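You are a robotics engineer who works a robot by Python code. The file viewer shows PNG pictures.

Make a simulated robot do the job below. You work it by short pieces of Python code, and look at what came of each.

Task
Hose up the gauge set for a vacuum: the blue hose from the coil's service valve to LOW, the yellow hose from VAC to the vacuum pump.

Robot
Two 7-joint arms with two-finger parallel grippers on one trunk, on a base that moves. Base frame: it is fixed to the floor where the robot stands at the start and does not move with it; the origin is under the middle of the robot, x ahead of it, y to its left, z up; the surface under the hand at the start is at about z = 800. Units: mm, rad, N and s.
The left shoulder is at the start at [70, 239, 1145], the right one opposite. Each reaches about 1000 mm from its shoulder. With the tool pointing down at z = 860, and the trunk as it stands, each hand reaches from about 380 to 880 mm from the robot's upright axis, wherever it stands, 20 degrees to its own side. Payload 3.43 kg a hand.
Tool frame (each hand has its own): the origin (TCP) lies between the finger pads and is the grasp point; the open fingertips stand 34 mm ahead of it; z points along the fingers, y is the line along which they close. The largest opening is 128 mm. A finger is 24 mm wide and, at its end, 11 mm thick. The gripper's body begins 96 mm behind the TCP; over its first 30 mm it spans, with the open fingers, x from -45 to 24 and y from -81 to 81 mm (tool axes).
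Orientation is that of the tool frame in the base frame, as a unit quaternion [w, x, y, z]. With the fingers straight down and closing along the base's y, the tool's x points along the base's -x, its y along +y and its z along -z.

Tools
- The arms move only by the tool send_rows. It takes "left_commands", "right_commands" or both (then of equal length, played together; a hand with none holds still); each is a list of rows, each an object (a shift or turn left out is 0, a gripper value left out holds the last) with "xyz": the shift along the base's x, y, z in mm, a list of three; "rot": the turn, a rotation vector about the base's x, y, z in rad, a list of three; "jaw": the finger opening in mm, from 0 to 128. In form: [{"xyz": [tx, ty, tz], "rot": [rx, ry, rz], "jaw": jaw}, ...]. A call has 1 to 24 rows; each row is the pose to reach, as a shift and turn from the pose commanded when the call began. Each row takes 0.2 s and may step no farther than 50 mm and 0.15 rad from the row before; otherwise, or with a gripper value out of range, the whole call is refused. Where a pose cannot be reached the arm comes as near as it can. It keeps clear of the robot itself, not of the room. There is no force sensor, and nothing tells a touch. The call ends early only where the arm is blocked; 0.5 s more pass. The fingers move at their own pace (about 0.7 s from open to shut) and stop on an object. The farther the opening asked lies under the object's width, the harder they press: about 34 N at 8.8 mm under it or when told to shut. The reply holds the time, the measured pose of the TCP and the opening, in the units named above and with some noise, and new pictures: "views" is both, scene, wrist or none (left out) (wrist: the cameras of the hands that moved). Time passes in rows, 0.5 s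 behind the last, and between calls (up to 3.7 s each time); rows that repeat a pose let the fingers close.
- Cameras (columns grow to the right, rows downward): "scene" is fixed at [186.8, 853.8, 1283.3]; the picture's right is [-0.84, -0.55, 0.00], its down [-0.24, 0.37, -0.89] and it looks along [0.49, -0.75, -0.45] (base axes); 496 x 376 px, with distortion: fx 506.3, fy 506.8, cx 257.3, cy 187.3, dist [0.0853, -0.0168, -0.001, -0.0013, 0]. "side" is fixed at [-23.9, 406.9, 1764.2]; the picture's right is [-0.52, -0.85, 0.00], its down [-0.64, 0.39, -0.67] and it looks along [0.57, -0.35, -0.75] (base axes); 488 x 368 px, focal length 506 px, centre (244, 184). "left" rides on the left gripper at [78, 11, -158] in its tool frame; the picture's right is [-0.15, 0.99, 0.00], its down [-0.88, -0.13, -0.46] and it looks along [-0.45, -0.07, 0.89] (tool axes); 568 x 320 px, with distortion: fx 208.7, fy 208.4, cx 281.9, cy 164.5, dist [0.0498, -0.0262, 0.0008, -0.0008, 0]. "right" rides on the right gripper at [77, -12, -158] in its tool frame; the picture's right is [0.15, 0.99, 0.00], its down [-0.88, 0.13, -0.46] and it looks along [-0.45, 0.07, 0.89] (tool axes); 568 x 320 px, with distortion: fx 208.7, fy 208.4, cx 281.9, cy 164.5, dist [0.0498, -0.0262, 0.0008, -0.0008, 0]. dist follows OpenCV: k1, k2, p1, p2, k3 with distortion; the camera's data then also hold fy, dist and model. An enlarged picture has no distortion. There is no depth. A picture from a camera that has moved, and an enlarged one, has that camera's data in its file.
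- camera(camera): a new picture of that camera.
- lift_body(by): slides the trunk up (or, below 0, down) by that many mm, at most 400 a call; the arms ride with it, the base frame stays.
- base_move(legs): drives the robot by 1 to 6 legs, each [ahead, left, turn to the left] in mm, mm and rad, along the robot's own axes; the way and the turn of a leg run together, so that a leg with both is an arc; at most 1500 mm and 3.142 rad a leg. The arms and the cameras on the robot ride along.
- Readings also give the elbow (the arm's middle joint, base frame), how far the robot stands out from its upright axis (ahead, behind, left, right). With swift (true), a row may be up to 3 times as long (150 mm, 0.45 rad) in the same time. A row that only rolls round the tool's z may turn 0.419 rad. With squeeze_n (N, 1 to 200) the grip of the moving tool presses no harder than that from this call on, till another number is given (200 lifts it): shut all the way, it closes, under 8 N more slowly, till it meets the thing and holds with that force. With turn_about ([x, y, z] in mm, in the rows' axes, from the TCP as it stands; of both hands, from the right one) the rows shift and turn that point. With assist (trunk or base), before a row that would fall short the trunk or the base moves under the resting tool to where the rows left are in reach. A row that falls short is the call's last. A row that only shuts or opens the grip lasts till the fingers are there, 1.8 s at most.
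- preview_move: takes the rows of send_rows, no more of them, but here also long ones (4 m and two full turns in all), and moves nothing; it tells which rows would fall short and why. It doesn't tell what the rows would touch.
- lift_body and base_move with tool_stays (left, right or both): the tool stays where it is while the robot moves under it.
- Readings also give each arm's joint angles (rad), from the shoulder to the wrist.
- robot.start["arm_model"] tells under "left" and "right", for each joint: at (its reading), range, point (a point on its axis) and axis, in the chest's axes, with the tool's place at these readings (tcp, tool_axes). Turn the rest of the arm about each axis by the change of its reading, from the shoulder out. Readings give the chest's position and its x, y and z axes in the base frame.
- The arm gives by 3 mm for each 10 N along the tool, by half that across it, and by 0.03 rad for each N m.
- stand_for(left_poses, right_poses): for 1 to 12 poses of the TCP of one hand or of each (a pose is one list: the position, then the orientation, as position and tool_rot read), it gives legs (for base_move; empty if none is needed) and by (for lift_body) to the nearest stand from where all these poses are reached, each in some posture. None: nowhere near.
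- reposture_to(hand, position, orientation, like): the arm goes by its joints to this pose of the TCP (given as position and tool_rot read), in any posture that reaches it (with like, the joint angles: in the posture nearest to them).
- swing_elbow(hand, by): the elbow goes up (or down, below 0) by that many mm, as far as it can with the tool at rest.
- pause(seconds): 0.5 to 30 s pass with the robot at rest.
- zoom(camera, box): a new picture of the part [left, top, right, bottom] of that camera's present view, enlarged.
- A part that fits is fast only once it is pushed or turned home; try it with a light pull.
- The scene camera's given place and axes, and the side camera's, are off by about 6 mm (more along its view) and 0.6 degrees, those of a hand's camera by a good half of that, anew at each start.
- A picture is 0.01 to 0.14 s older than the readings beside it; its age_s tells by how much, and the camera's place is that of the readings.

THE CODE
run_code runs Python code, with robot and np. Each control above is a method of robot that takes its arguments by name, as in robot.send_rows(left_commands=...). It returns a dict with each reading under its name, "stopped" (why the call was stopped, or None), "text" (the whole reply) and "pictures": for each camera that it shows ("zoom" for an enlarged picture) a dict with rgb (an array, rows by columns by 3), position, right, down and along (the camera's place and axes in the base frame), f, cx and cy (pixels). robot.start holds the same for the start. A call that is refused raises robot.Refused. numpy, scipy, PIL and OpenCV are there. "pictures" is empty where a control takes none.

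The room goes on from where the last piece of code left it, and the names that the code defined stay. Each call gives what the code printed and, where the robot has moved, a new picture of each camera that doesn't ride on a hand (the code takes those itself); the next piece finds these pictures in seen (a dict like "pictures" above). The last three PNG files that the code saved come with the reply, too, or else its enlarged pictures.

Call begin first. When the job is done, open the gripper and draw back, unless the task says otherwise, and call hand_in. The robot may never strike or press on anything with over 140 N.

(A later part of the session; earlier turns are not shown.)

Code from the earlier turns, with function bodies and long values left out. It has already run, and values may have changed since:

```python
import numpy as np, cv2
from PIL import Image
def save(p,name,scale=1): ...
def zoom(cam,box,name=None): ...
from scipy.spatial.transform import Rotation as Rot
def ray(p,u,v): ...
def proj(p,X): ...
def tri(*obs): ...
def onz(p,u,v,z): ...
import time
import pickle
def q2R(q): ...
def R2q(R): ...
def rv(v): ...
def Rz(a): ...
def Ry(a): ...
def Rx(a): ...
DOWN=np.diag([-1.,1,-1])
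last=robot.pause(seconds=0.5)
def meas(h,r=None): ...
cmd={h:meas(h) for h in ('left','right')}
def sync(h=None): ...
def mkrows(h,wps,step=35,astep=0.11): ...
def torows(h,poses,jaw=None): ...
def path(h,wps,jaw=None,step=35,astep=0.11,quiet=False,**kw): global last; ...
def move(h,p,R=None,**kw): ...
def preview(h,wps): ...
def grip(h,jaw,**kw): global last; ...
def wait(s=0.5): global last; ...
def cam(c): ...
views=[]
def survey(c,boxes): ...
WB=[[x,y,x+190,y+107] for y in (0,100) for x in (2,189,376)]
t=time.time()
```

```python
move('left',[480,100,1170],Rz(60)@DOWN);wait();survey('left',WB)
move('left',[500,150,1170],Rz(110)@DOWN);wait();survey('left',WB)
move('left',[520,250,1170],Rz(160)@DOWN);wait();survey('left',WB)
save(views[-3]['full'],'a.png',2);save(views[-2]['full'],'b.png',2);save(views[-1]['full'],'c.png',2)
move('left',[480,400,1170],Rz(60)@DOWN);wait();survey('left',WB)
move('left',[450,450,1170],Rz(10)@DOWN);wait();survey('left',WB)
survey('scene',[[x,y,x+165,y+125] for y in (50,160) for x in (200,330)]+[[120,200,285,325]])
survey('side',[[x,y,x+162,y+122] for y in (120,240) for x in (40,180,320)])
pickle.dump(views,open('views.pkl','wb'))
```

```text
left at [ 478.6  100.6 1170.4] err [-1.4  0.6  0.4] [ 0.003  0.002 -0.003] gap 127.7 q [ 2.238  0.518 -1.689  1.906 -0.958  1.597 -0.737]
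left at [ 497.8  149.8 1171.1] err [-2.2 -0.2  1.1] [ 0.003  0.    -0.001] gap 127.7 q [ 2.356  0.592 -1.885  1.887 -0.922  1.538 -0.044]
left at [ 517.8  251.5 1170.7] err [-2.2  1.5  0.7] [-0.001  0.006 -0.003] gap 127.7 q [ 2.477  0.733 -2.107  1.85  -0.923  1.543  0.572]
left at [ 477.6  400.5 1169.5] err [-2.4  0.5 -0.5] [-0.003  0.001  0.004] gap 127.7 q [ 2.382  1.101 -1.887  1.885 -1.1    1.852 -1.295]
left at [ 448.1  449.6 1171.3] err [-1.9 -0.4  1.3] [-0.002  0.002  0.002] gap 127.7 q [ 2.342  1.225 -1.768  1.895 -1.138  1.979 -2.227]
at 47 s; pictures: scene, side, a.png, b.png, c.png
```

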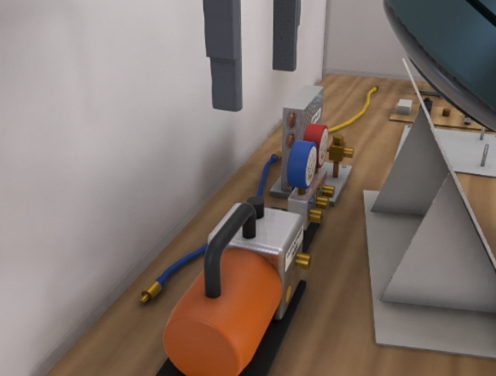

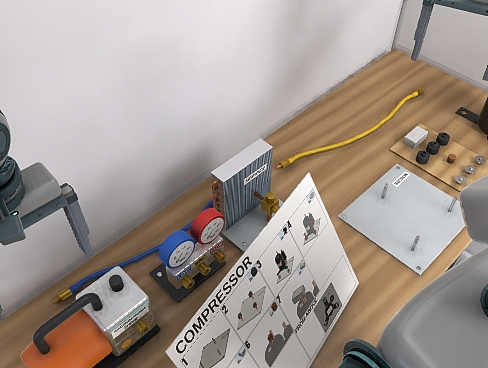

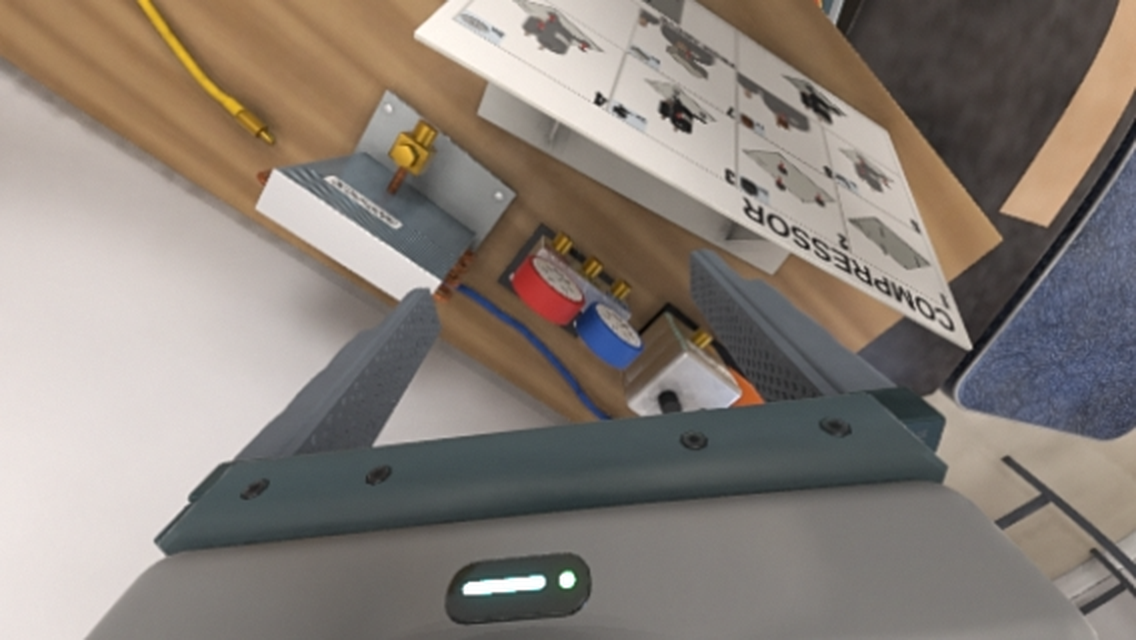

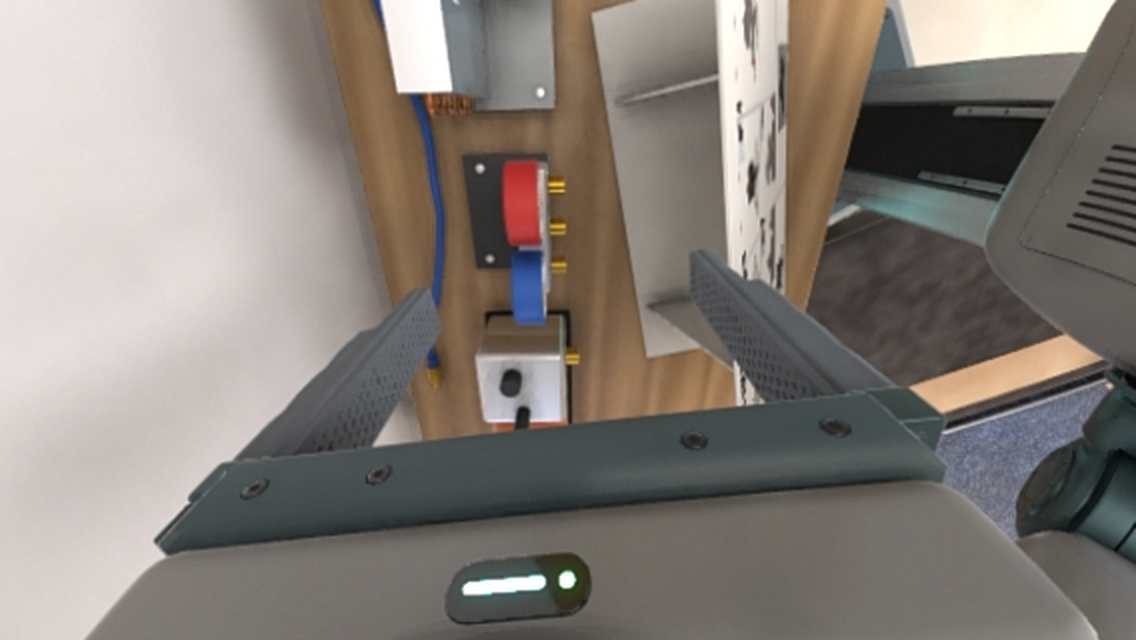

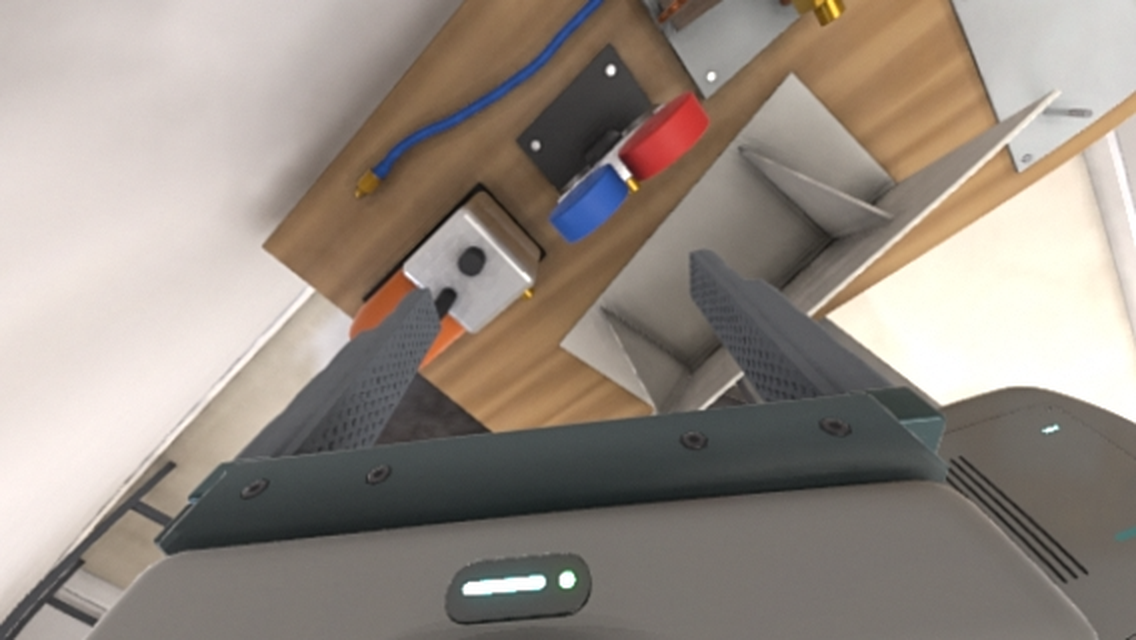

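```python
from scipy.optimize import least_squares
sift=cv2.SIFT_create(contrastThreshold=0.015)
def CR(p):
    M=np.stack([p['right'],p['down'],p['along']],1).astype(float)
    U,_,Vt=np.linalg.svd(M);return U@Vt
def feats(v):
    P=[];Dd=[]
    for t in v['tiles']:
        g=cv2.cvtColor(t['rgb'],cv2.COLOR_RGB2GRAY)
        g=cv2.GaussianBlur(g,(0,0),0.6)
        k,d=sift.detectAndCompute(g,None)
        if d is None: continue
        for kk,dd in zip(k,d):
            P.append([(kk.pt[0]-0.25-t['cx'])/t['f'],(kk.pt[1]-0.25-t['cy'])/t['f'],1]);Dd.append(np.sqrt(dd/dd.sum()))
    v['P']=np.array(P);v['D']=np.array(Dd,np.float32);v['R']=CR(v['tiles'][0]);v['o']=np.array(v['tiles'][0]['position'],float)
for v in views: feats(v)
print([(v['cam'][0],len(v['P'])) for v in views])
print([(t['f'],t['cx'],t['cy']) for t in views[0]['tiles']])
def pairtri(o1,d1,o2,d2):
    d1=d1/np.linalg.norm(d1,axis=-1,keepdims=True);d2=d2/np.linalg.norm(d2,axis=-1,keepdims=True)
    b=o2-o1;c=(d1*d2).sum(-1);e=(b*d1).sum(-1);f=(b*d2).sum(-1)
    den=1-c*c+1e-12;s=(e-c*f)/den;t=(c*e-f)/den
    n=np.cross(d1,d2);n/=np.linalg.norm(n,axis=-1,keepdims=True)+1e-12
    return (o1+s[...,None]*d1+o2+t[...,None]*d2)/2,(b*n).sum(-1),s,t
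M=[]
for i in range(len(views)):
    for j in range(i+1,len(views)):
        a,b=views[i],views[j]
        S=a['D']@b['D'].T
        dist=np.sqrt(np.maximum(2-2*S,0))
        idx=np.argsort(dist,1)[:,:2]
        r=np.arange(len(idx));ok=(dist[r,idx[:,0]]<0.8*dist[r,idx[:,1]])&(dist.argmin(0)[idx[:,0]]==r)&(dist[r,idx[:,0]]<0.45)
        ia=r[ok];ib=idx[ok,0]
        if len(ia)==0: continue
        X,e,s,t=pairtri(a['o'],a['P'][ia]@a['R'].T,b['o'],b['P'][ib]@b['R'].T)
        g=(abs(e)<(20 if 's'==b['cam'][0] else 12))&(X[:,2]>780)&(X[:,2]<1090)&(s>100)&(t>100)&(X[:,0]>150)&(X[:,0]<900)
        for k in np.where(g)[0]: M.append((i,ia[k],j,ib[k]))
M=np.array(M);print(len(M))
import collections
print(collections.Counter([(views[m[0]]['cam'],views[m[2]]['cam']) for m in M]))
print(np.bincount(np.r_[M[:,0],M[:,2]]))
```

```text
[('l', 2502), ('r', 2240), ('r', 2321), ('r', 997), ('r', 1771), ('r', 1478), ('r', 1500), ('r', 1465), ('r', 1105), ('l', 2056), ('l', 1970), ('l', 2028), ('l', 5332), ('l', 1775), ('l', 1524), ('l', 5998), ('l', 1687), ('s', 1478), ('s', 3055)]
[(559.6, 799.3, 470.1), (630.9, 277.4, 489.9), (531.4, -232.5, 462.9), (623.3, 832.9, 193.4), (623.3, 277.4, 192.2), (613.2, -273.7, 193.3)]
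6151
Counter({('right', 'right'): 3000, ('left', 'left'): 1143, ('right', 'left'): 972, ('left', 'side'): 425, ('left', 'right'): 253, ('right', 'side'): 240, ('left', 'scene'): 83, ('right', 'scene'): 26, ('scene', 'side'): 9})
[1004 1749 1302  515 1261 1108  562  473  521  898  535  362  664  146  109  121  180  118  674]
at 47 s; pictures: none, as the robot has not moved
```

```python
def feats(v):
    P=[];Dd=[]
    for t in v['tiles']:
        g=cv2.cvtColor(t['rgb'],cv2.COLOR_RGB2GRAY)
        g=cv2.GaussianBlur(g,(0,0),0.6)
        k,d=sift.detectAndCompute(g,None)
        if d is None: continue
        for kk,dd in zip(k,d):
            P.append([(kk.pt[0]+0.25-t['cx'])/t['f'],(kk.pt[1]+0.25-t['cy'])/t['f'],1]);Dd.append(np.sqrt(dd/dd.sum()))
    v['P']=np.array(P);v['D']=np.array(Dd,np.float32);v['R']=CR(v['tiles'][0]);v['o']=np.array(v['tiles'][0]['position'],float)
for v in views: feats(v)
cams=['left','right','scene','side']
ci=np.array([cams.index(v['cam']) for v in views]);NV=len(views)
Pa=np.array([views[m[0]]['P'][m[1]] for m in M]);Pb=np.array([views[m[2]]['P'][m[3]] for m in M])
def poses(x):
    c=x[:24].reshape(4,6);d=x[24:].reshape(NV,6) if len(x)>24 else np.zeros((NV,6))
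    Rs=np.array([v['R']@rv((c[ci[i],3:]+d[i,3:])/1000) for i,v in enumerate(views)])
    os_=np.array([v['o']+v['R']@(c[ci[i],:3]+d[i,:3]) for i,v in enumerate(views)])
    return Rs,os_
def res(x,sel):
    Rs,os_=poses(x);m=M[sel]
    X,e,s,t=pairtri(os_[m[:,0]],np.einsum('nij,nj->ni',Rs[m[:,0]],Pa[sel]),os_[m[:,2]],np.einsum('nij,nj->ni',Rs[m[:,2]],Pb[sel]))
    r=e/np.sqrt(s*s+t*t)*1000
    pr=[x[:24]/np.array([3,3,3,6,6,6]*2+[6,6,10,10,10,10]*2)*0.7]
    if len(x)>24: pr.append(x[24:]/np.tile([.3,.3,.3,.7,.7,.7],NV)*0.7)
    return np.concatenate([r]+pr)
sel=np.ones(len(M),bool)
x=np.zeros(24)
for fs in (5,2,0.7):
    x=least_squares(res,x,args=(sel,),loss='cauchy',f_scale=fs).x
    r=res(x,sel)[:len(M)];print(fs,np.median(abs(r)));
print(x.reshape(4,6))
sel=abs(r)<3
x2=least_squares(res,np.r_[x,np.zeros(NV*6)],args=(sel,),loss='soft_l1',f_scale=0.5).x
r=res(x2,sel)[:sel.sum()];print(np.median(abs(r)),sel.sum());print(x2[:24].reshape(4,6));print(x2[24:].reshape(NV,6))
```

```text
5 0.618222418507811
2 0.6051833262123445
0.7 0.5977520152712955
[[  0.135   1.619  -6.631   1.463   0.854  -4.984]
 [ -2.58   -1.634  -5.249  -4.67    3.223  -0.258]
 [  5.37    3.895   8.348 -10.759  -3.587   7.133]
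 [  8.859   1.119   2.225  -0.368  -4.991   2.583]]
0.27914395440353 5559
[[  1.415   1.862  -6.93    2.042  -0.618  -6.466]
 [ -2.295   0.214  -4.781  -2.752   2.653  -0.819]
 [  6.344   2.601   8.016 -11.478  -4.509   6.011]
 [  7.041   1.29    1.838  -0.121  -3.918   1.168]]
[[ 0.005  0.022  0.047  0.265  0.431 -0.033]
 [-0.132 -0.714 -0.376 -0.26   0.587  0.11 ]
 [ 0.027 -0.098 -0.647  0.041 -0.798  0.433]
 [ 0.018  0.383  0.363 -0.417 -0.149  0.838]
 [ 0.064 -0.675  0.112  0.264  0.412 -0.245]
 [-0.113  0.05   1.026  1.366 -0.332  0.009]
 [-0.414  0.541 -0.246  0.089 -0.162 -0.115]
 [ 0.267  0.202 -0.256 -0.445  1.247 -0.095]
 [ 0.133 -0.088  0.608  0.021 -0.14  -1.157]
 [ 0.211  0.292 -0.13   0.795  0.139  0.388]
 [ 0.305 -0.008  0.345 -0.97  -0.14  -1.256]
 [ 0.068 -0.088 -0.007 -0.591  0.161  1.044]
 [-0.126  0.424 -0.721 -2.008 -2.076 -1.032]
 [ 0.109 -0.52   1.788  0.708  1.204  0.247]
 [-0.259  0.086 -0.013 -0.233 -1.218  0.34 ]
 [-0.474  0.01  -0.197  2.88  -0.143 -0.602]
 [-0.012 -0.297  0.021 -0.011  0.143  0.024]
 [ 0.009  0.006  0.005 -0.03  -0.019  0.023]
 [ 0.009  0.003  0.002 -0.001 -0.017  0.006]]
at 47 s; pictures: none, as the robot has not moved
```

```python
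def res2(y,sel):
    x=y[:-12];k=y[-12:].reshape(4,3)/1000
    Rs,os_=poses(x);m=M[sel]
    def adj(P,c):
        P=P.copy();r2=(P[:,:2]**2).sum(1,keepdims=True);P[:,:2]*=1+k[c,0:1]+k[c,1:2]*r2;P[:,1]*=1+k[c,2];return P
    X,e,s,t=pairtri(os_[m[:,0]],np.einsum('nij,nj->ni',Rs[m[:,0]],adj(Pa[sel],ci[m[:,0]])),os_[m[:,2]],np.einsum('nij,nj->ni',Rs[m[:,2]],adj(Pb[sel],ci[m[:,2]])))
    r=e/np.sqrt(s*s+t*t)*1000
    pr=[x[:24]/np.array([3,3,3,6,6,6]*2+[6,6,10,10,10,10]*2)*0.7,y[-12:]/10]
    if len(x)>24: pr.append(x[24:]/np.tile([.3,.3,.3,.7,.7,.7],NV)*0.7)
    return np.concatenate([r]+pr)
y=least_squares(res2,np.r_[x2,np.zeros(12)],args=(sel,),loss='soft_l1',f_scale=0.5).x
r=res2(y,sel)[:sel.sum()];print(np.median(abs(r)));print(y[:24].reshape(4,6));print(y[24:-12].reshape(NV,6));print(y[-12:].reshape(4,3))
# mount check
for v in views[:17]:
    p,R=meas(v['cam'],v['read'])
    print(v['cam'],R.T@(v['o']-p),Rot.from_matrix(R.T@v['R']).as_rotvec(),v['read']['robot x, y, heading'],v['read']['chest position'])
```

```text
0.2739129737120328
[[ 1.508  1.899 -7.454  2.553 -0.968 -6.285]
 [-2.316  0.015 -4.957 -2.553  2.771 -0.867]
 [ 4.005  5.56  -0.054 -9.468 -2.309  0.029]
 [ 7.409  1.52   5.468 -0.259 -4.283  1.428]]
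[[-0.003 -0.027 -0.129  0.066  0.379 -0.009]
 [-0.096 -0.683 -0.372 -0.243  0.608  0.194]
 [ 0.062 -0.089 -0.739 -0.077 -0.806  0.513]
 [ 0.009  0.311  0.317 -0.602 -0.191  0.896]
 [ 0.012 -0.682  0.116  0.546  0.618 -0.107]
 [-0.089  0.068  1.045  1.529 -0.552  0.018]
 [-0.424  0.463 -0.252  0.07  -0.138 -0.219]
 [ 0.211  0.182 -0.23  -0.355  1.289 -0.264]
 [ 0.135 -0.09   0.626  0.026 -0.104 -1.31 ]
 [ 0.207  0.158 -0.096  0.506  0.005  0.362]
 [ 0.336  0.013  0.428 -0.559 -0.054 -1.285]
 [ 0.123 -0.003 -0.038 -0.364  0.379  0.77 ]
 [-0.112  0.49  -0.643 -1.888 -1.754 -1.288]
 [ 0.138 -0.479  1.724  0.806  1.249  0.404]
 [-0.249  0.066  0.01  -0.177 -0.965  0.353]
 [-0.616  0.    -0.108  3.182 -0.124 -0.976]
 [-0.077 -0.24   0.113  0.007  0.013  0.023]
 [ 0.007  0.008 -0.    -0.028 -0.011  0.   ]
 [ 0.009  0.004  0.004 -0.001 -0.018  0.007]]
[[ -2.762  -0.305   0.423]
 [ -1.301  -0.422  -0.194]
 [ -6.867  -1.415 -16.95 ]
 [  2.639  -0.42   -0.674]]
left [  77.94    10.727 -158.766] [-0.349 -0.406  1.681] [-1.6, 0.5, -0.002] [3.7, -0.1, 1145.2]
right [  76.495  -12.053 -159.247] [-0.39  -0.336  1.394] [-1.6, 0.5, -0.002] [3.7, -0.1, 1145.2]
right [  77.749  -10.525 -158.763] [-0.388 -0.336  1.395] [-1.6, 0.5, -0.002] [4.6, -0.8, 1145.8]
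right [  78.712  -13.345 -159.073] [-0.391 -0.336  1.394] [-1.6, 0.5, -0.002] [4.3, -1.3, 1145.5]
right [  75.988  -11.52  -158.489] [-0.388 -0.337  1.397] [-1.6, 0.5, -0.002] [3.1, -0.6, 1144.1]
right [  77.408  -10.934 -159.634] [-0.392 -0.337  1.393] [-1.6, 0.5, -0.002] [4.1, -0.6, 1143.7]
right [  77.987  -12.305 -157.665] [-0.391 -0.339  1.394] [-1.6, 0.5, -0.002] [4.6, 0.9, 1143.4]
right [  75.986  -10.859 -158.5  ] [-0.388 -0.338  1.396] [-1.6, 0.5, -0.002] [4.5, 0.6, 1143.2]
right [  77.448  -12.414 -159.721] [-0.393 -0.336  1.397] [-1.6, 0.5, -0.002] [3.2, -0.3, 1144.4]
left [  78.399    9.901 -158.757] [-0.35  -0.407  1.681] [-1.6, 0.5, -0.002] [3.3, -0.3, 1144.3]
left [  77.347   11.467 -160.461] [-0.352 -0.402  1.682] [-1.6, 0.5, -0.002] [4.2, -1.3, 1145.4]
left [  77.863   10.529 -158.196] [-0.348 -0.405  1.682] [-1.6, 0.5, -0.002] [4.6, -1.1, 1144.0]
left [  79.082   12.592 -157.515] [-0.351 -0.402  1.681] [-1.6, 0.5, -0.002] [4.3, -1.9, 1143.3]
left [  76.957   11.015 -159.028] [-0.351 -0.405  1.682] [-1.6, 0.5, -0.002] [4.6, -0.7, 1144.5]
left [  77.556   13.347 -158.094] [-0.351 -0.405  1.682] [-1.6, 0.5, -0.002] [4.4, -0.3, 1144.5]
left [  77.535   11.46  -159.297] [-0.352 -0.405  1.682] [-1.6, 0.5, -0.002] [2.7, 1.3, 1144.3]
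left [  77.77    10.778 -160.116] [-0.349 -0.401  1.682] [-1.6, 0.5, -0.002] [3.1, 0.3, 1144.6]
at 47 s; pictures: none, as the robot has not moved
```

```python
CAL={c:x2[:24].reshape(4,6)[i] for i,c in enumerate(cams)}
def fix(p,c,d=None):
    q=dict(p);R=CR(p);k=CAL[c]+(0 if d is None else d)
    q['position']=np.array(p['position'])+R@k[:3];R=R@rv(k[3:]/1000)
    q['right'],q['down'],q['along']=R.T
    q['cx']=p['cx']-0.5;q['cy']=p['cy']-0.5;q['cam']=c
    return q
for i,v in enumerate(views):
    d=x2[24:].reshape(NV,6)[i]
    v['T']=[fix(t,v['cam'],d) for t in v['tiles']];v['F']=fix(v['full'],v['cam'],d)
def virt(pics,X,half,n=400,up=(0,0,1)):
    """virtual pinhole aimed at X; half = mm half-width at X"""
    o=pics[0]['position'];a=np.array(X,float)-o;dist=np.linalg.norm(a);a/=dist
    r=np.cross(a,up);r/=np.linalg.norm(r);d=np.cross(a,r)
    f=n/2/half*dist;c=(n-1)/2
    uu,vv=np.meshgrid(np.arange(n),np.arange(n))
    D=a+((uu-c)/f)[...,None]*r+((vv-c)/f)[...,None]*d
    out=np.zeros((n,n,3),np.uint8)
    for p in pics:
        z=D@p['along'];z=np.where(z>1e-3,z,np.nan);xx=D@p['right']/z;yy=D@p['down']/z
        if p.get('dist') is not None:
            k=p['dist'];r2=xx*xx+yy*yy;s=1+k[0]*r2+k[1]*r2*r2;s=np.where(r2<3.2,s,np.nan)
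            xx,yy=xx*s+2*k[2]*xx*yy+k[3]*(r2+2*xx*xx),yy*s+k[2]*(r2+2*yy*yy)+2*k[3]*xx*yy
        mu=np.nan_to_num(xx*p['f']+p['cx'],nan=-9).astype(np.float32);mv=np.nan_to_num(yy*p.get('fy',p['f'])+p['cy'],nan=-9).astype(np.float32)
        h,w=p['rgb'].shape[:2];ok=(mu>=1)&(mv>=1)&(mu<=w-2)&(mv<=h-2)
        out[ok]=cv2.remap(p['rgb'],mu,mv,cv2.INTER_CUBIC)[ok]
    return dict(rgb=out,position=o,right=r,down=d,along=a,f=f,cx=c,cy=c)
def vv_(i,X,half,n=400,up=(0,0,1)): return virt([views[i]['F']]+views[i]['T'],X,half,n,up)
def sheet(ps,name,cols=3,labels=None):
    ims=[(p['rgb'] if isinstance(p,dict) else p).copy() for p in ps]
    for k,im in enumerate(ims): cv2.putText(im,str(labels[k] if labels else k),(4,16),0,0.55,(0,255,0),1)
    while len(ims)%cols: ims.append(np.zeros_like(ims[0]))
    Image.fromarray(np.vstack([np.hstack(ims[i:i+cols]) for i in range(0,len(ims),cols)])).save(name)
ids=[0,1,5,9,10,11,13,17,18]
A=[vv_(i,[485,180,915],90,400,(0.5,0.1,1)) for i in ids];sheet(A,'a.png',3,ids)
ids=[1,2,4,5,6,10,12,17,9]
B=[vv_(i,[550,-30,890],50,400,(0.5,0.1,1)) for i in ids];sheet(B,'b.png',3,ids)
ids=[0,9,10,15,16,18,17,13,1]
C=[vv_(i,[440,333,880],50,400,(0.5,0.1,1)) for i in ids];sheet(C,'c.png',3,ids)
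```

```text
at 47 s; pictures: a.png, b.png, c.png
```

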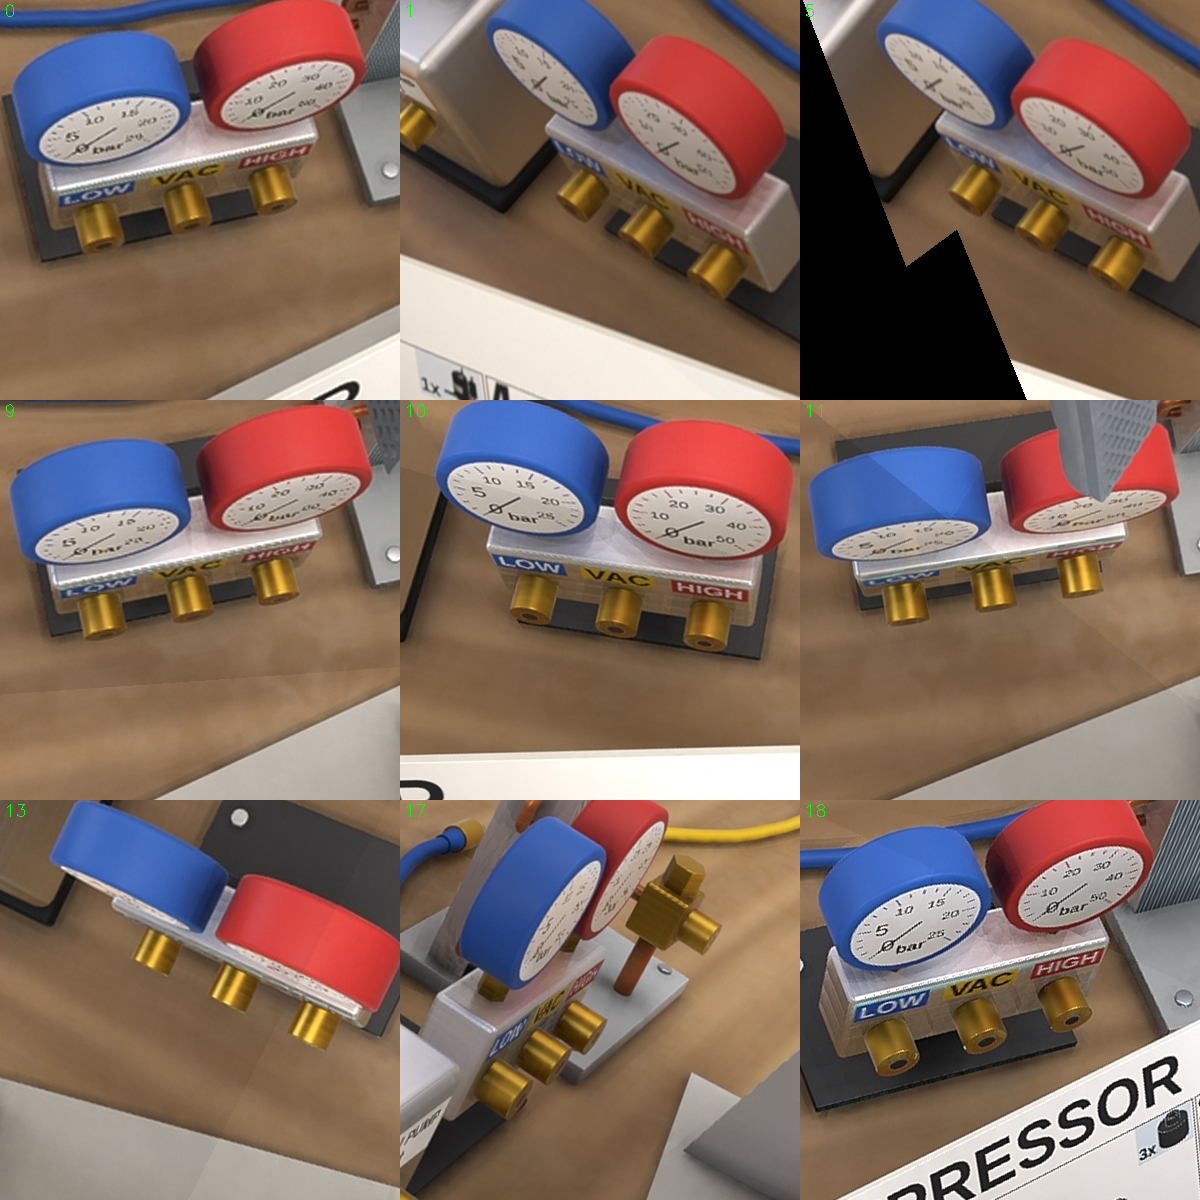

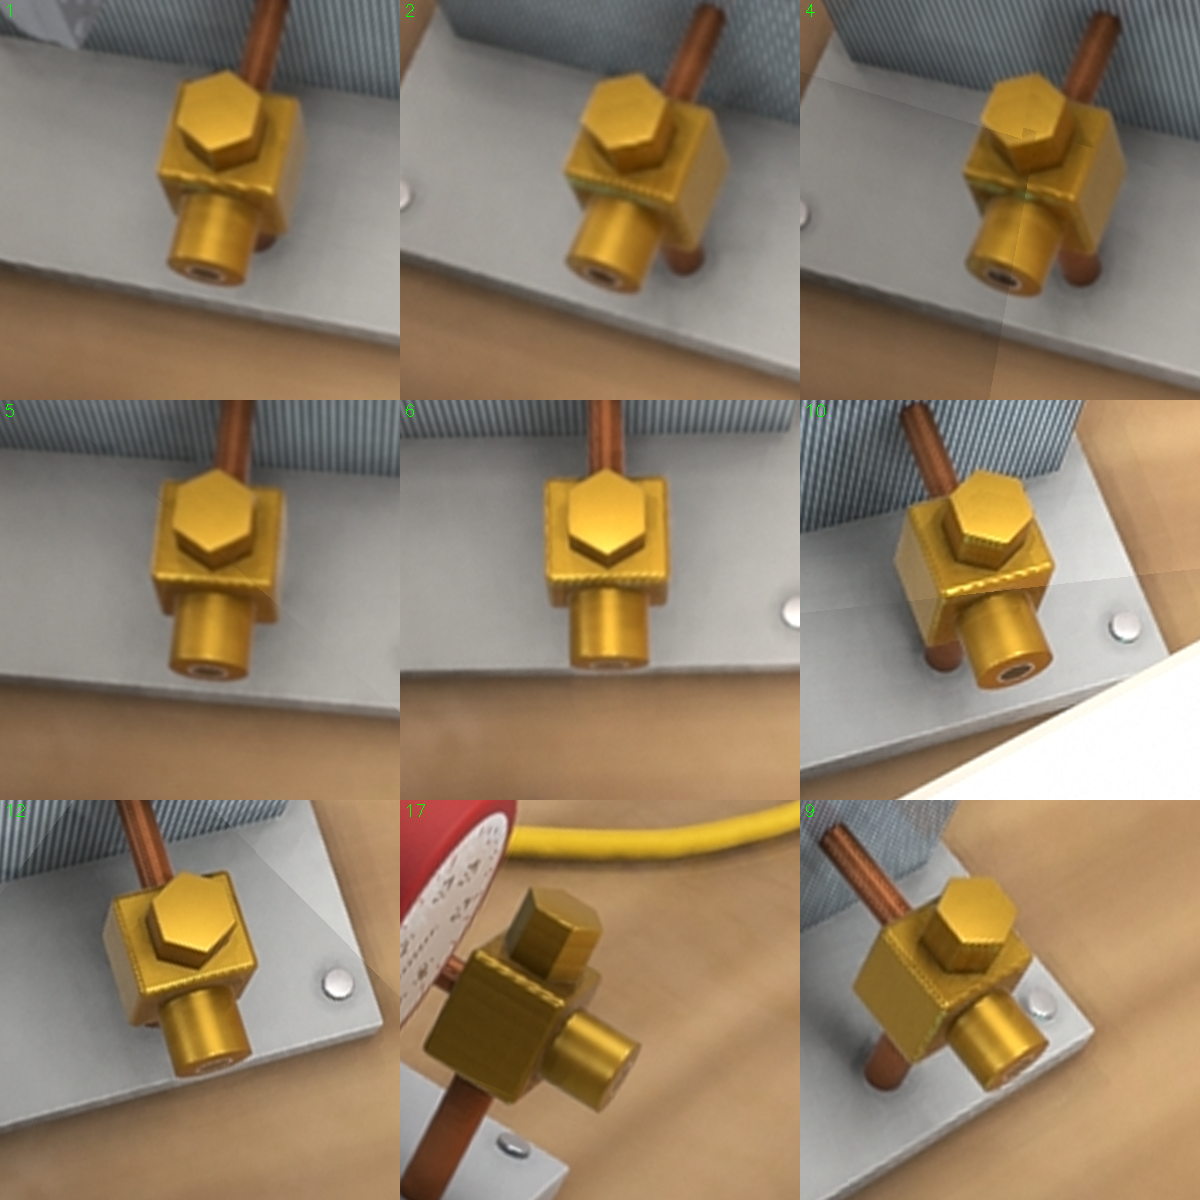

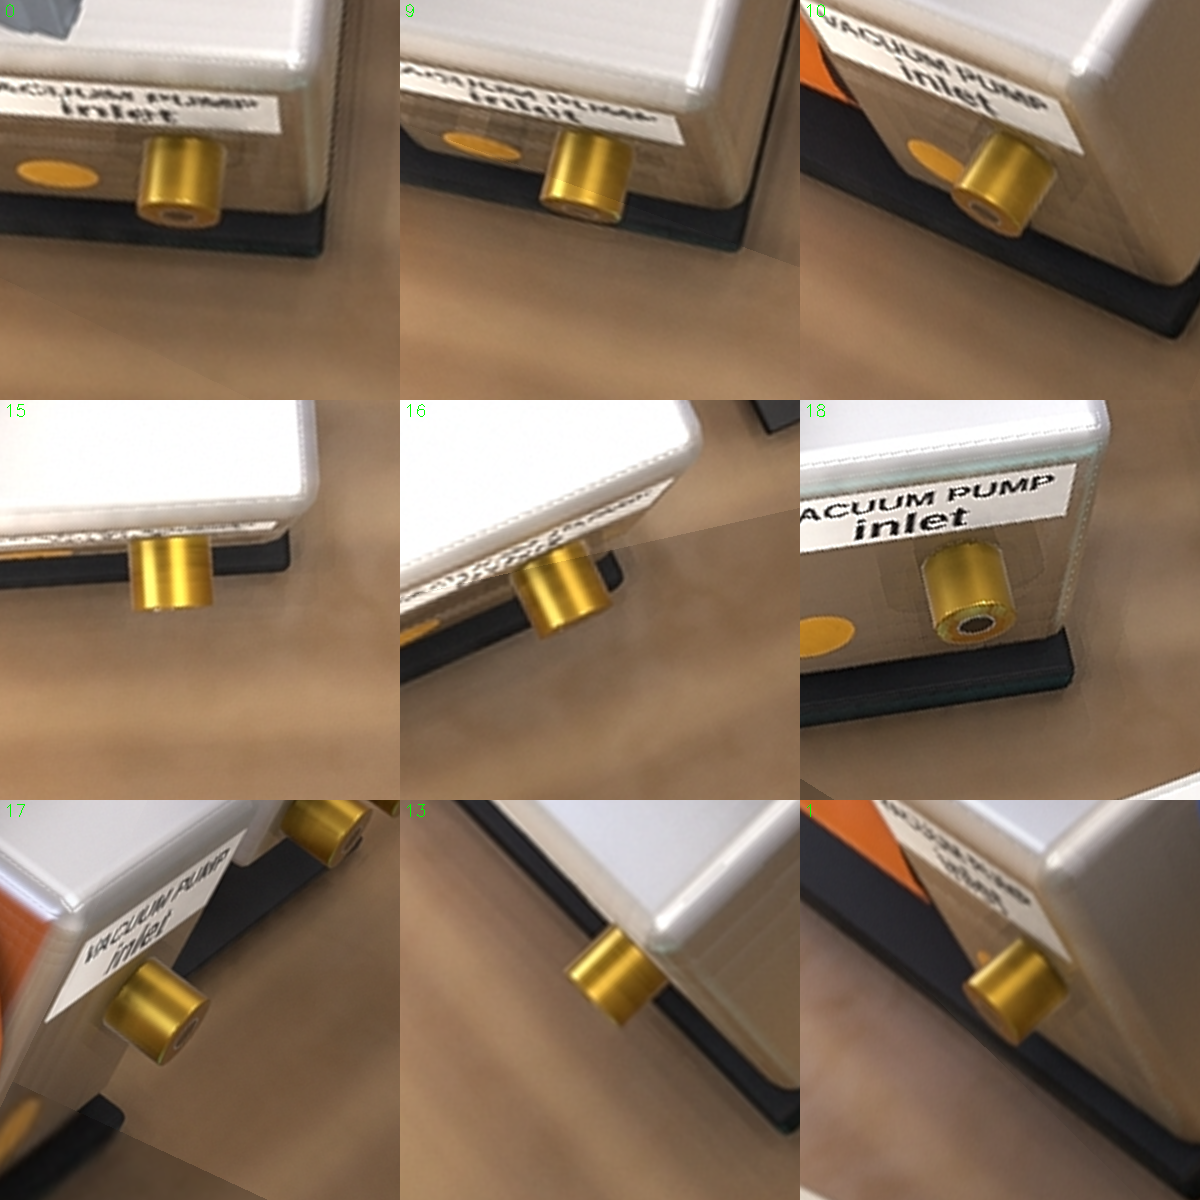

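```python
def ts(S,pts,n=400,cols=3):
    return tri(*[(S[int(y//n)*cols+int(x//n)],x%n,y%n) for x,y in pts])
np.set_printoptions(precision=2)
PORT={}
PORT['LOW'],e=ts(A,[(102,245),(572,211),(963,206),(103,633),(531,618),(519,1105),(897,1066)]);print('LOW',PORT['LOW'],e)
PORT['VAC'],e=ts(A,[(191,226),(634,249),(1032,241),(194,616),(618,630),(558,1072),(985,1044)]);print('VAC',PORT['VAC'],e)
PORT['HIGH'],e=ts(A,[(277,207),(706,290),(1108,284),(280,599),(704,643),(595,1040),(1072,1021)]);print('HIGH',PORT['HIGH'],e)
PORT['SVC'],e=ts(B,[(205,273),(603,278),(1002,278),(208,671),(608,664),(1016,672),(214,1066),(619,1080),(1018,1068)]);print('SVC',PORT['SVC'],e)
PORT['PUMP'],e=ts(C,[(179,214),(581,213),(985,215),(172,609),(976,624),(185,1036),(594,998),(991,1017)]);print('PUMP',PORT['PUMP'],e)
d=PORT['LOW']-PORT['HIGH'];print('row angle',np.degrees(np.arctan2(-d[0],d[1])),np.linalg.norm(d))
F=lambda i,x,y:(views[i]['F'],x/2-0.25,y/2-0.25)
def T(name,*o):
    X,e=tri(*o);print(name,X,e);return X
bTR=T('board TR',F(0,285,367),F(1,746,222),F(5,580,120),F(9,159,239),F(10,359,190),F(12,415,35),F(14,1060,91),F(7,352,38))
bTL=T('board TL',F(0,704,80),F(12,971,349),(views[18]['F'],165,353))
bBR=T('board BR',F(1,635,17),F(2,702,122),F(6,448,117),F(7,423,205))
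bbR=T('base back R',F(1,665,205),F(2,661,272),F(9,363,214),F(14,791,73),F(7,470,35),F(6,618,97))
bbL=T('base back L',F(9,689,84),F(14,560,345),F(13,647,357),F(12,773,274))
c1=T('coil top back R',F(1,624,395),F(6,807,211),F(5,599,328),F(12,256,208),F(2,576,421))
c2=T('coil top back L',F(10,548,322),F(5,721,239),F(13,398,93),F(11,696,386),F(2,697,449))
c3=T('coil top front R',F(1,622,362),F(6,761,208),F(5,580,299),F(12,273,168))
T('table back L',F(0,838,319),F(1,1075,358),F(14,262,245),F(10,922,260))
T('table back R',F(7,1115,280),F(1,120,425),F(10,27,375))
T('yellow tip',F(1,550,338),F(2,514,339),F(5,517,318),F(6,728,253),F(10,383,272),F(12,275,143))
T('yellow tip far',F(1,120,308),F(2,82,135),F(7,942,333))
T('blue tip R',F(1,584,362),F(2,536,373),F(3,455,403))
T('blue tip L',F(1,988,347),F(10,825,253),F(11,1098,95),F(14,356,196),F(5,910,70))
T('pump cap',F(0,680,306),F(10,831,215),F(13,511,383),F(14,471,262),F(9,674,287))
T('red needle',(A[0],274,101),(A[1],668-400,149),(A[4],675-400,531-400),(A[8],1063-800,900-800))
T('blue needle',(A[0],98,138),(A[1],541-400,83),(A[4],503-400,506-400),(A[8],895-800,939-800))
```

```text
LOW [477.74 221.81 871.11] [0.77 0.39 1.16 1.5  1.02 0.78 0.1 ]
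VAC [487.73 178.57 871.28] [0.47 1.08 0.73 0.75 1.4  0.69 0.49]
HIGH [497.79 135.23 871.44] [0.52 0.61 1.04 0.37 0.93 0.46 0.32]
SVC [537.37 -35.3  872.85] [0.12 0.45 0.16 0.15 0.55 0.23 0.47 0.15 0.09]
PUMP [436.59 338.24 872.02] [0.43 0.81 0.49 1.17 0.25 0.61 1.22 0.61]
row angle 13.043424094980763 88.87423233985218
board TR [ 466.04  -38.08 1067.03] [0.39 0.37 0.3  0.4  0.88 0.65 0.38 0.86]
board TL [ 288.66  342.2  1065.79] [0.88 0.51 0.62]
board BR [ 330.42 -101.74  813.08] [0.96 0.24 1.2  1.1 ]
base back R [502.56 -21.04 804.91] [1.02 2.02 1.17 0.31 1.07 2.1 ]
base back L [327.23 357.22 808.5 ] [1.42 1.07 1.25 1.49]
coil top back R [664.94 -61.   986.45] [1.   0.86 1.27 1.35 1.5 ]
coil top back L [629.73  84.85 985.78] [0.92 4.02 2.2  1.54 7.59]
coil top front R [628.53 -70.3  983.01] [0.94 1.82 2.33 0.51]
table back L [630.95 618.69 810.58] [1.58 4.09 3.13 2.16]
table back R [ 980.39 -803.91  783.26] [8.61 0.17 8.49]
yellow tip [ 705.23 -139.56  811.62] [3.05 0.99 5.37 2.14 1.24 3.09]
yellow tip far [ 743.82 -704.46  811.6 ] [3.09 1.64 1.64]
blue tip R [741.12 -79.76 804.75] [1.29 2.15 1.17]
blue tip L [625.42 469.72 817.76] [1.36 0.66 1.05 1.07 0.42]
pump cap [515.81 351.89 940.1 ] [0.96 0.53 0.79 0.26 1.02]
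red needle [515.66 151.75 948.8 ] [2.76 1.23 2.62 0.57]
blue needle [498.87 228.65 947.12] [2.36 0.26 0.66 1.71]
at 47 s; pictures: none, as the robot has not moved
```

```python
TH=13.04;BR=Rz(TH)
def W(u,v,z): return BR@np.array([u,v,z],float)
def Bn(X): return np.array(X)@BR
print({k:Bn(v) for k,v in PORT.items()})
# nominal mount (average) and calibrated mount in tool frame
MNT={}
for h in ('left','right'):
    ts_=[];Rs_=[]
    for v in views:
        if v['cam']==h:
            p,R=meas(h,v['read']);ts_.append(R.T@(v['o']-p));Rs_.append(R.T@v['R'])
    MNT[h]=(np.mean(ts_,0),Rot.from_matrix(np.array(Rs_)).mean().as_matrix())
    print(h,MNT[h][0],MNT[h][1].T)
def intool(p,h):
    """picture (fixed) with pose expressed in tool frame"""
    q=dict(p);t,R=MNT[h];k=CAL[h];q['position']=t+R@k[:3];R=R@rv(k[3:]/1000);q['right'],q['down'],q['along']=R.T;return q
def onplane(p,u,v,n,d):
    o,r=ray(p,u,v);n=np.array(n,float);return o+r*(d-o@n)/(r@n)
Lt=intool(views[0]['F'],'left');Rt=intool(views[1]['F'],'right')
print('cam in tool',Lt['position'],Rt['position'])
for x_,y_ in [(222,463),(870,393)]: print('rail L',onplane(Lt,x_/2,y_/2,[0,0,1],-96))
for x_,y_ in [(252,402),(900,472)]: print('rail R',onplane(Rt,x_/2,y_/2,[0,0,1],-96))
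print('skirting',[Bn(onz(*F(0,x_,y_),0)) for x_,y_ in [(830,165),(1130,65)]],[Bn(onz(*F(9,x_,y_),0)) for x_,y_ in [(862,200),(1130,165)]])
# views of gripper from fixed cams
a=fix(zoom('side',[0,130,120,270]),'side');b=fix(zoom('scene',[180,0,330,115]),'scene')
pL,RL=meas('left')
G=[vv_(16,W(760,560,500),350,500,(1,0,0.01)),vv_(16,W(640,280,860),150,500,(1,.2,0.01)),vv_(15,W(640,280,860),150,500,(1,.2,0.01)),vv_(14,W(640,280,860),150,500,(1,.2,0.01)),vv_(11,W(640,280,860),150,500,(1,.2,0.01)),vv_(17,W(640,280,860),150,500)]
sheet(G,'a.png',3)
save(a,'b.png',2)
preview('right',[(W(660,-330,900),Rz(TH-90)@DOWN)])
```

```text
{'LOW': array([515.46, 108.3 , 871.11]), 'VAC': array([515.44,  63.92, 871.28]), 'HIGH': array([515.47,  19.42, 871.44]), 'SVC': array([ 515.55, -155.64,  872.85]), 'PUMP': array([501.65, 231.01, 872.02])}
left [  77.83   11.31 -158.91] [[-0.15  0.99 -0.  ]
 [-0.88 -0.13 -0.46]
 [-0.45 -0.07  0.89]]
right [  77.22  -11.74 -158.89] [[ 0.15  0.99  0.  ]
 [-0.88  0.13 -0.46]
 [-0.45  0.07  0.89]]
cam in tool [  79.1    12.92 -165.93] [  78.85  -14.3  -163.24]
rail L [ 21.44 -70.84 -96.  ]
rail L [ 20.98  66.49 -96.  ]
rail R [ 19.61 -66.44 -96.  ]
rail R [ 20.78  67.98 -96.  ]
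skirting [array([769.2 , 879.18,  -0.  ]), array([ 789.55, 1757.03,    0.  ])] [array([ 778.99, 1007.61,    0.  ]), array([ 777.8 , 1818.08,    0.  ])]
every row is in reach
at 47 s; pictures: scene, side, a.png, b.png
```

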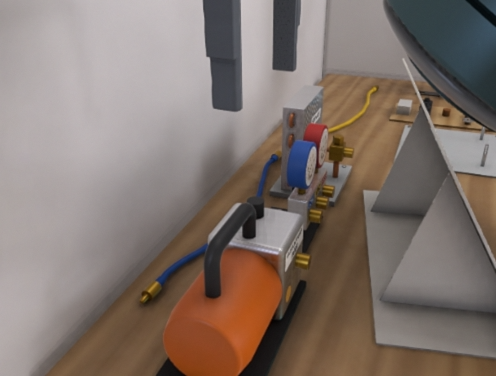

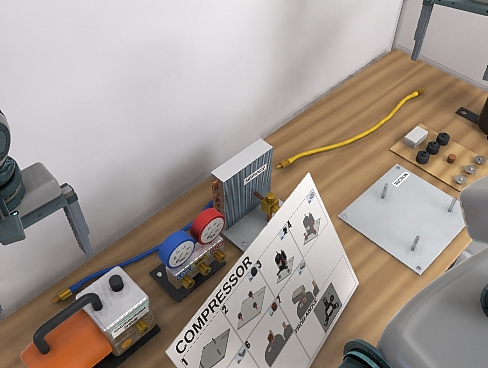

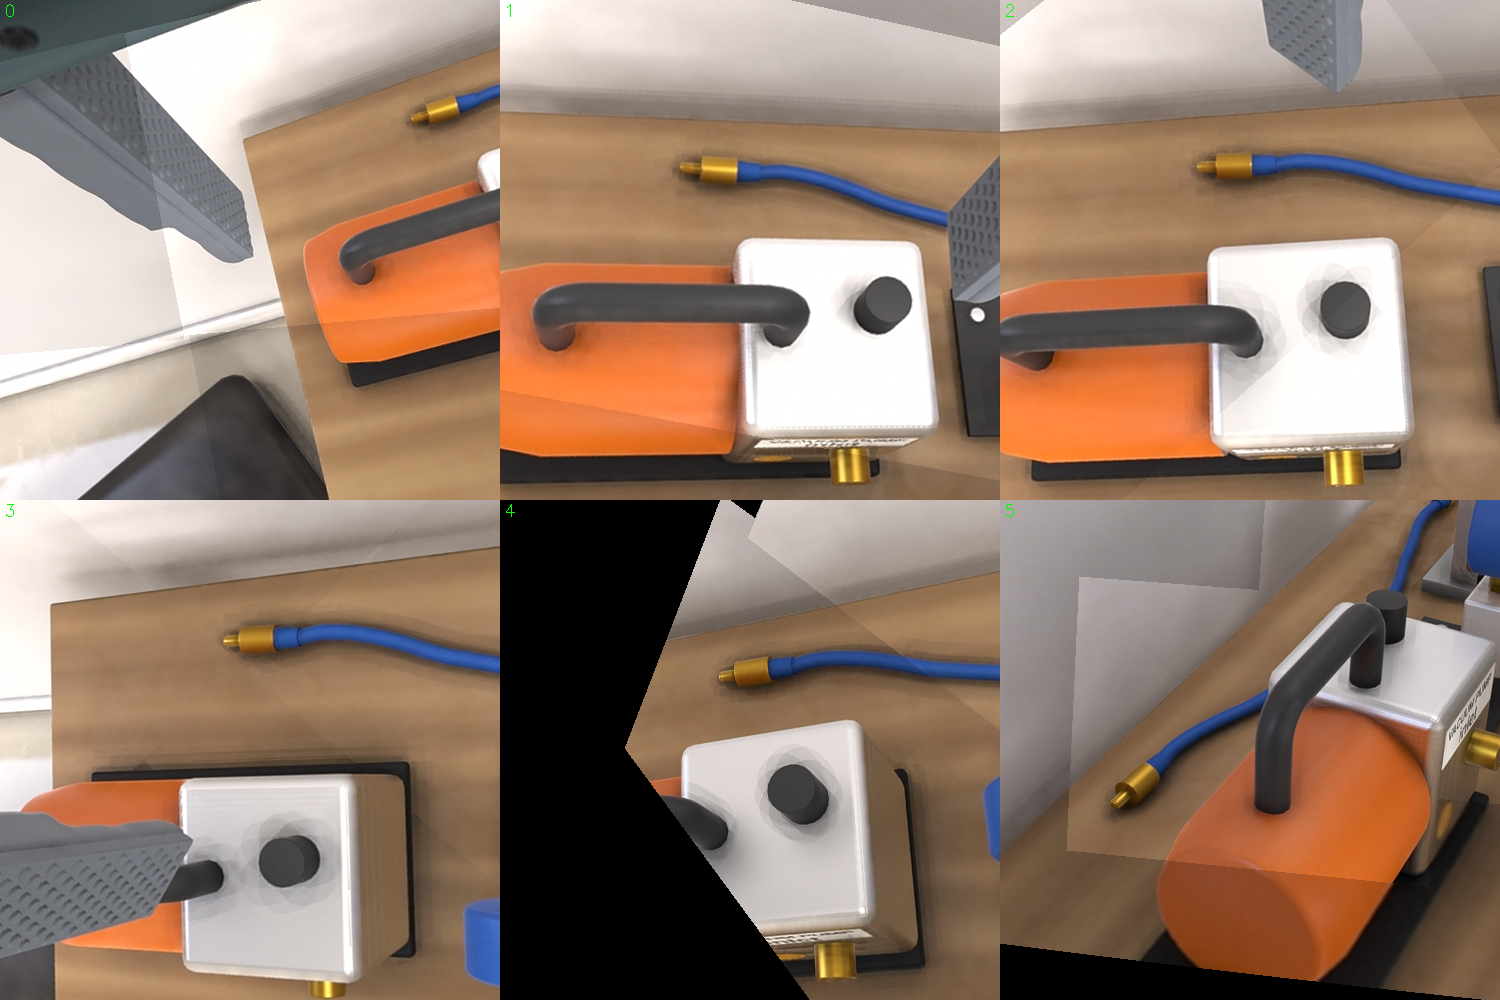

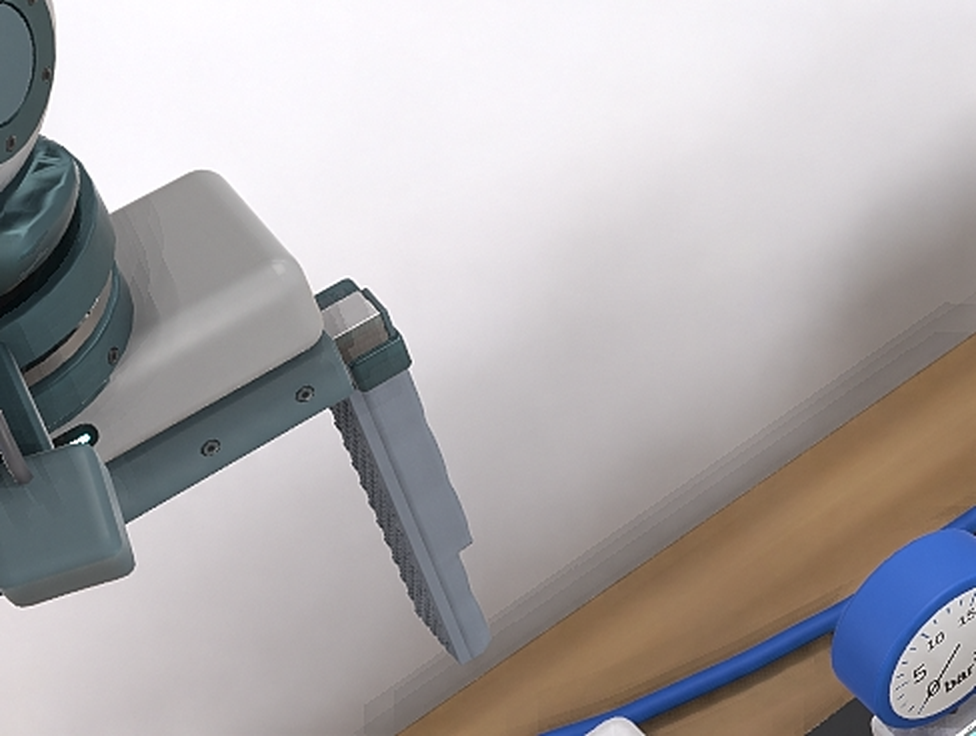

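```python
def tb(name,S,pts,n=500,cols=3):
    X,e=ts(S,pts,n,cols);print(name,Bn(X),e);return X
tb('tip',G,[(680,168),(1197,167),(223,641),(719,677),(1116,806)])
tb('shoulder',G,[(701,169),(1218,167),(242,640),(735,674),(1126,796)])
tb('rear',G,[(738,171),(1252,165),(276,638),(771,668),(1151,773)])
tb('sleeve end',G,[(760,172),(1277,163),(300,636),(794,665),(1165,760)])
tb('pump top back R',G,[(918,243),(1396,240),(350,776),(856,723)])
tb('pump top back L',G,[(740,241),(1211,250),(183,781),(685,747)])
tb('pump top front R',G,[(936,427),(1412,436),(360,978),(870,915),(1496,648)])
tb('handle',G,[(790,298),(1240,320),(1360,615)])
tb('table corner',G,[(244,139),(51,604)])
H=[vv_(i,W(690,-250,810),100,500,(1,.2,0.01)) for i in (1,2,3,4,5,6)]
sheet(H,'a.png',3)
H2=[vv_(i,W(570,-830,810),100,500,(1,.2,0.01)) for i in (1,2,7,8,18,17)]
sheet(H2,'b.png',3)
```

```text
tip [714.88 317.98 814.57] [0.48 0.75 0.74 0.12 0.65]
shoulder [714.91 304.74 813.71] [0.53 0.58 0.92 1.53 0.44]
rear [713.37 279.53 815.57] [0.29 1.38 0.81 0.42 0.76]
sleeve end [713.21 263.3  815.13] [0.83 0.82 1.02 0.19 1.16]
pump top back R [621.18 198.58 923.16] [0.86 0.36 1.04 1.6 ]
pump top back L [622.23 294.14 920.38] [0.34 0.31 0.76 0.76]
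pump top front R [523.03 198.24 921.42] [0.9  0.32 1.29 1.7  1.46]
handle [575.27 276.57 967.24] [2.08 2.3  0.83]
table corner [758.81 466.63 800.92] [0.67 0.67]
at 47 s; pictures: a.png, b.png
```

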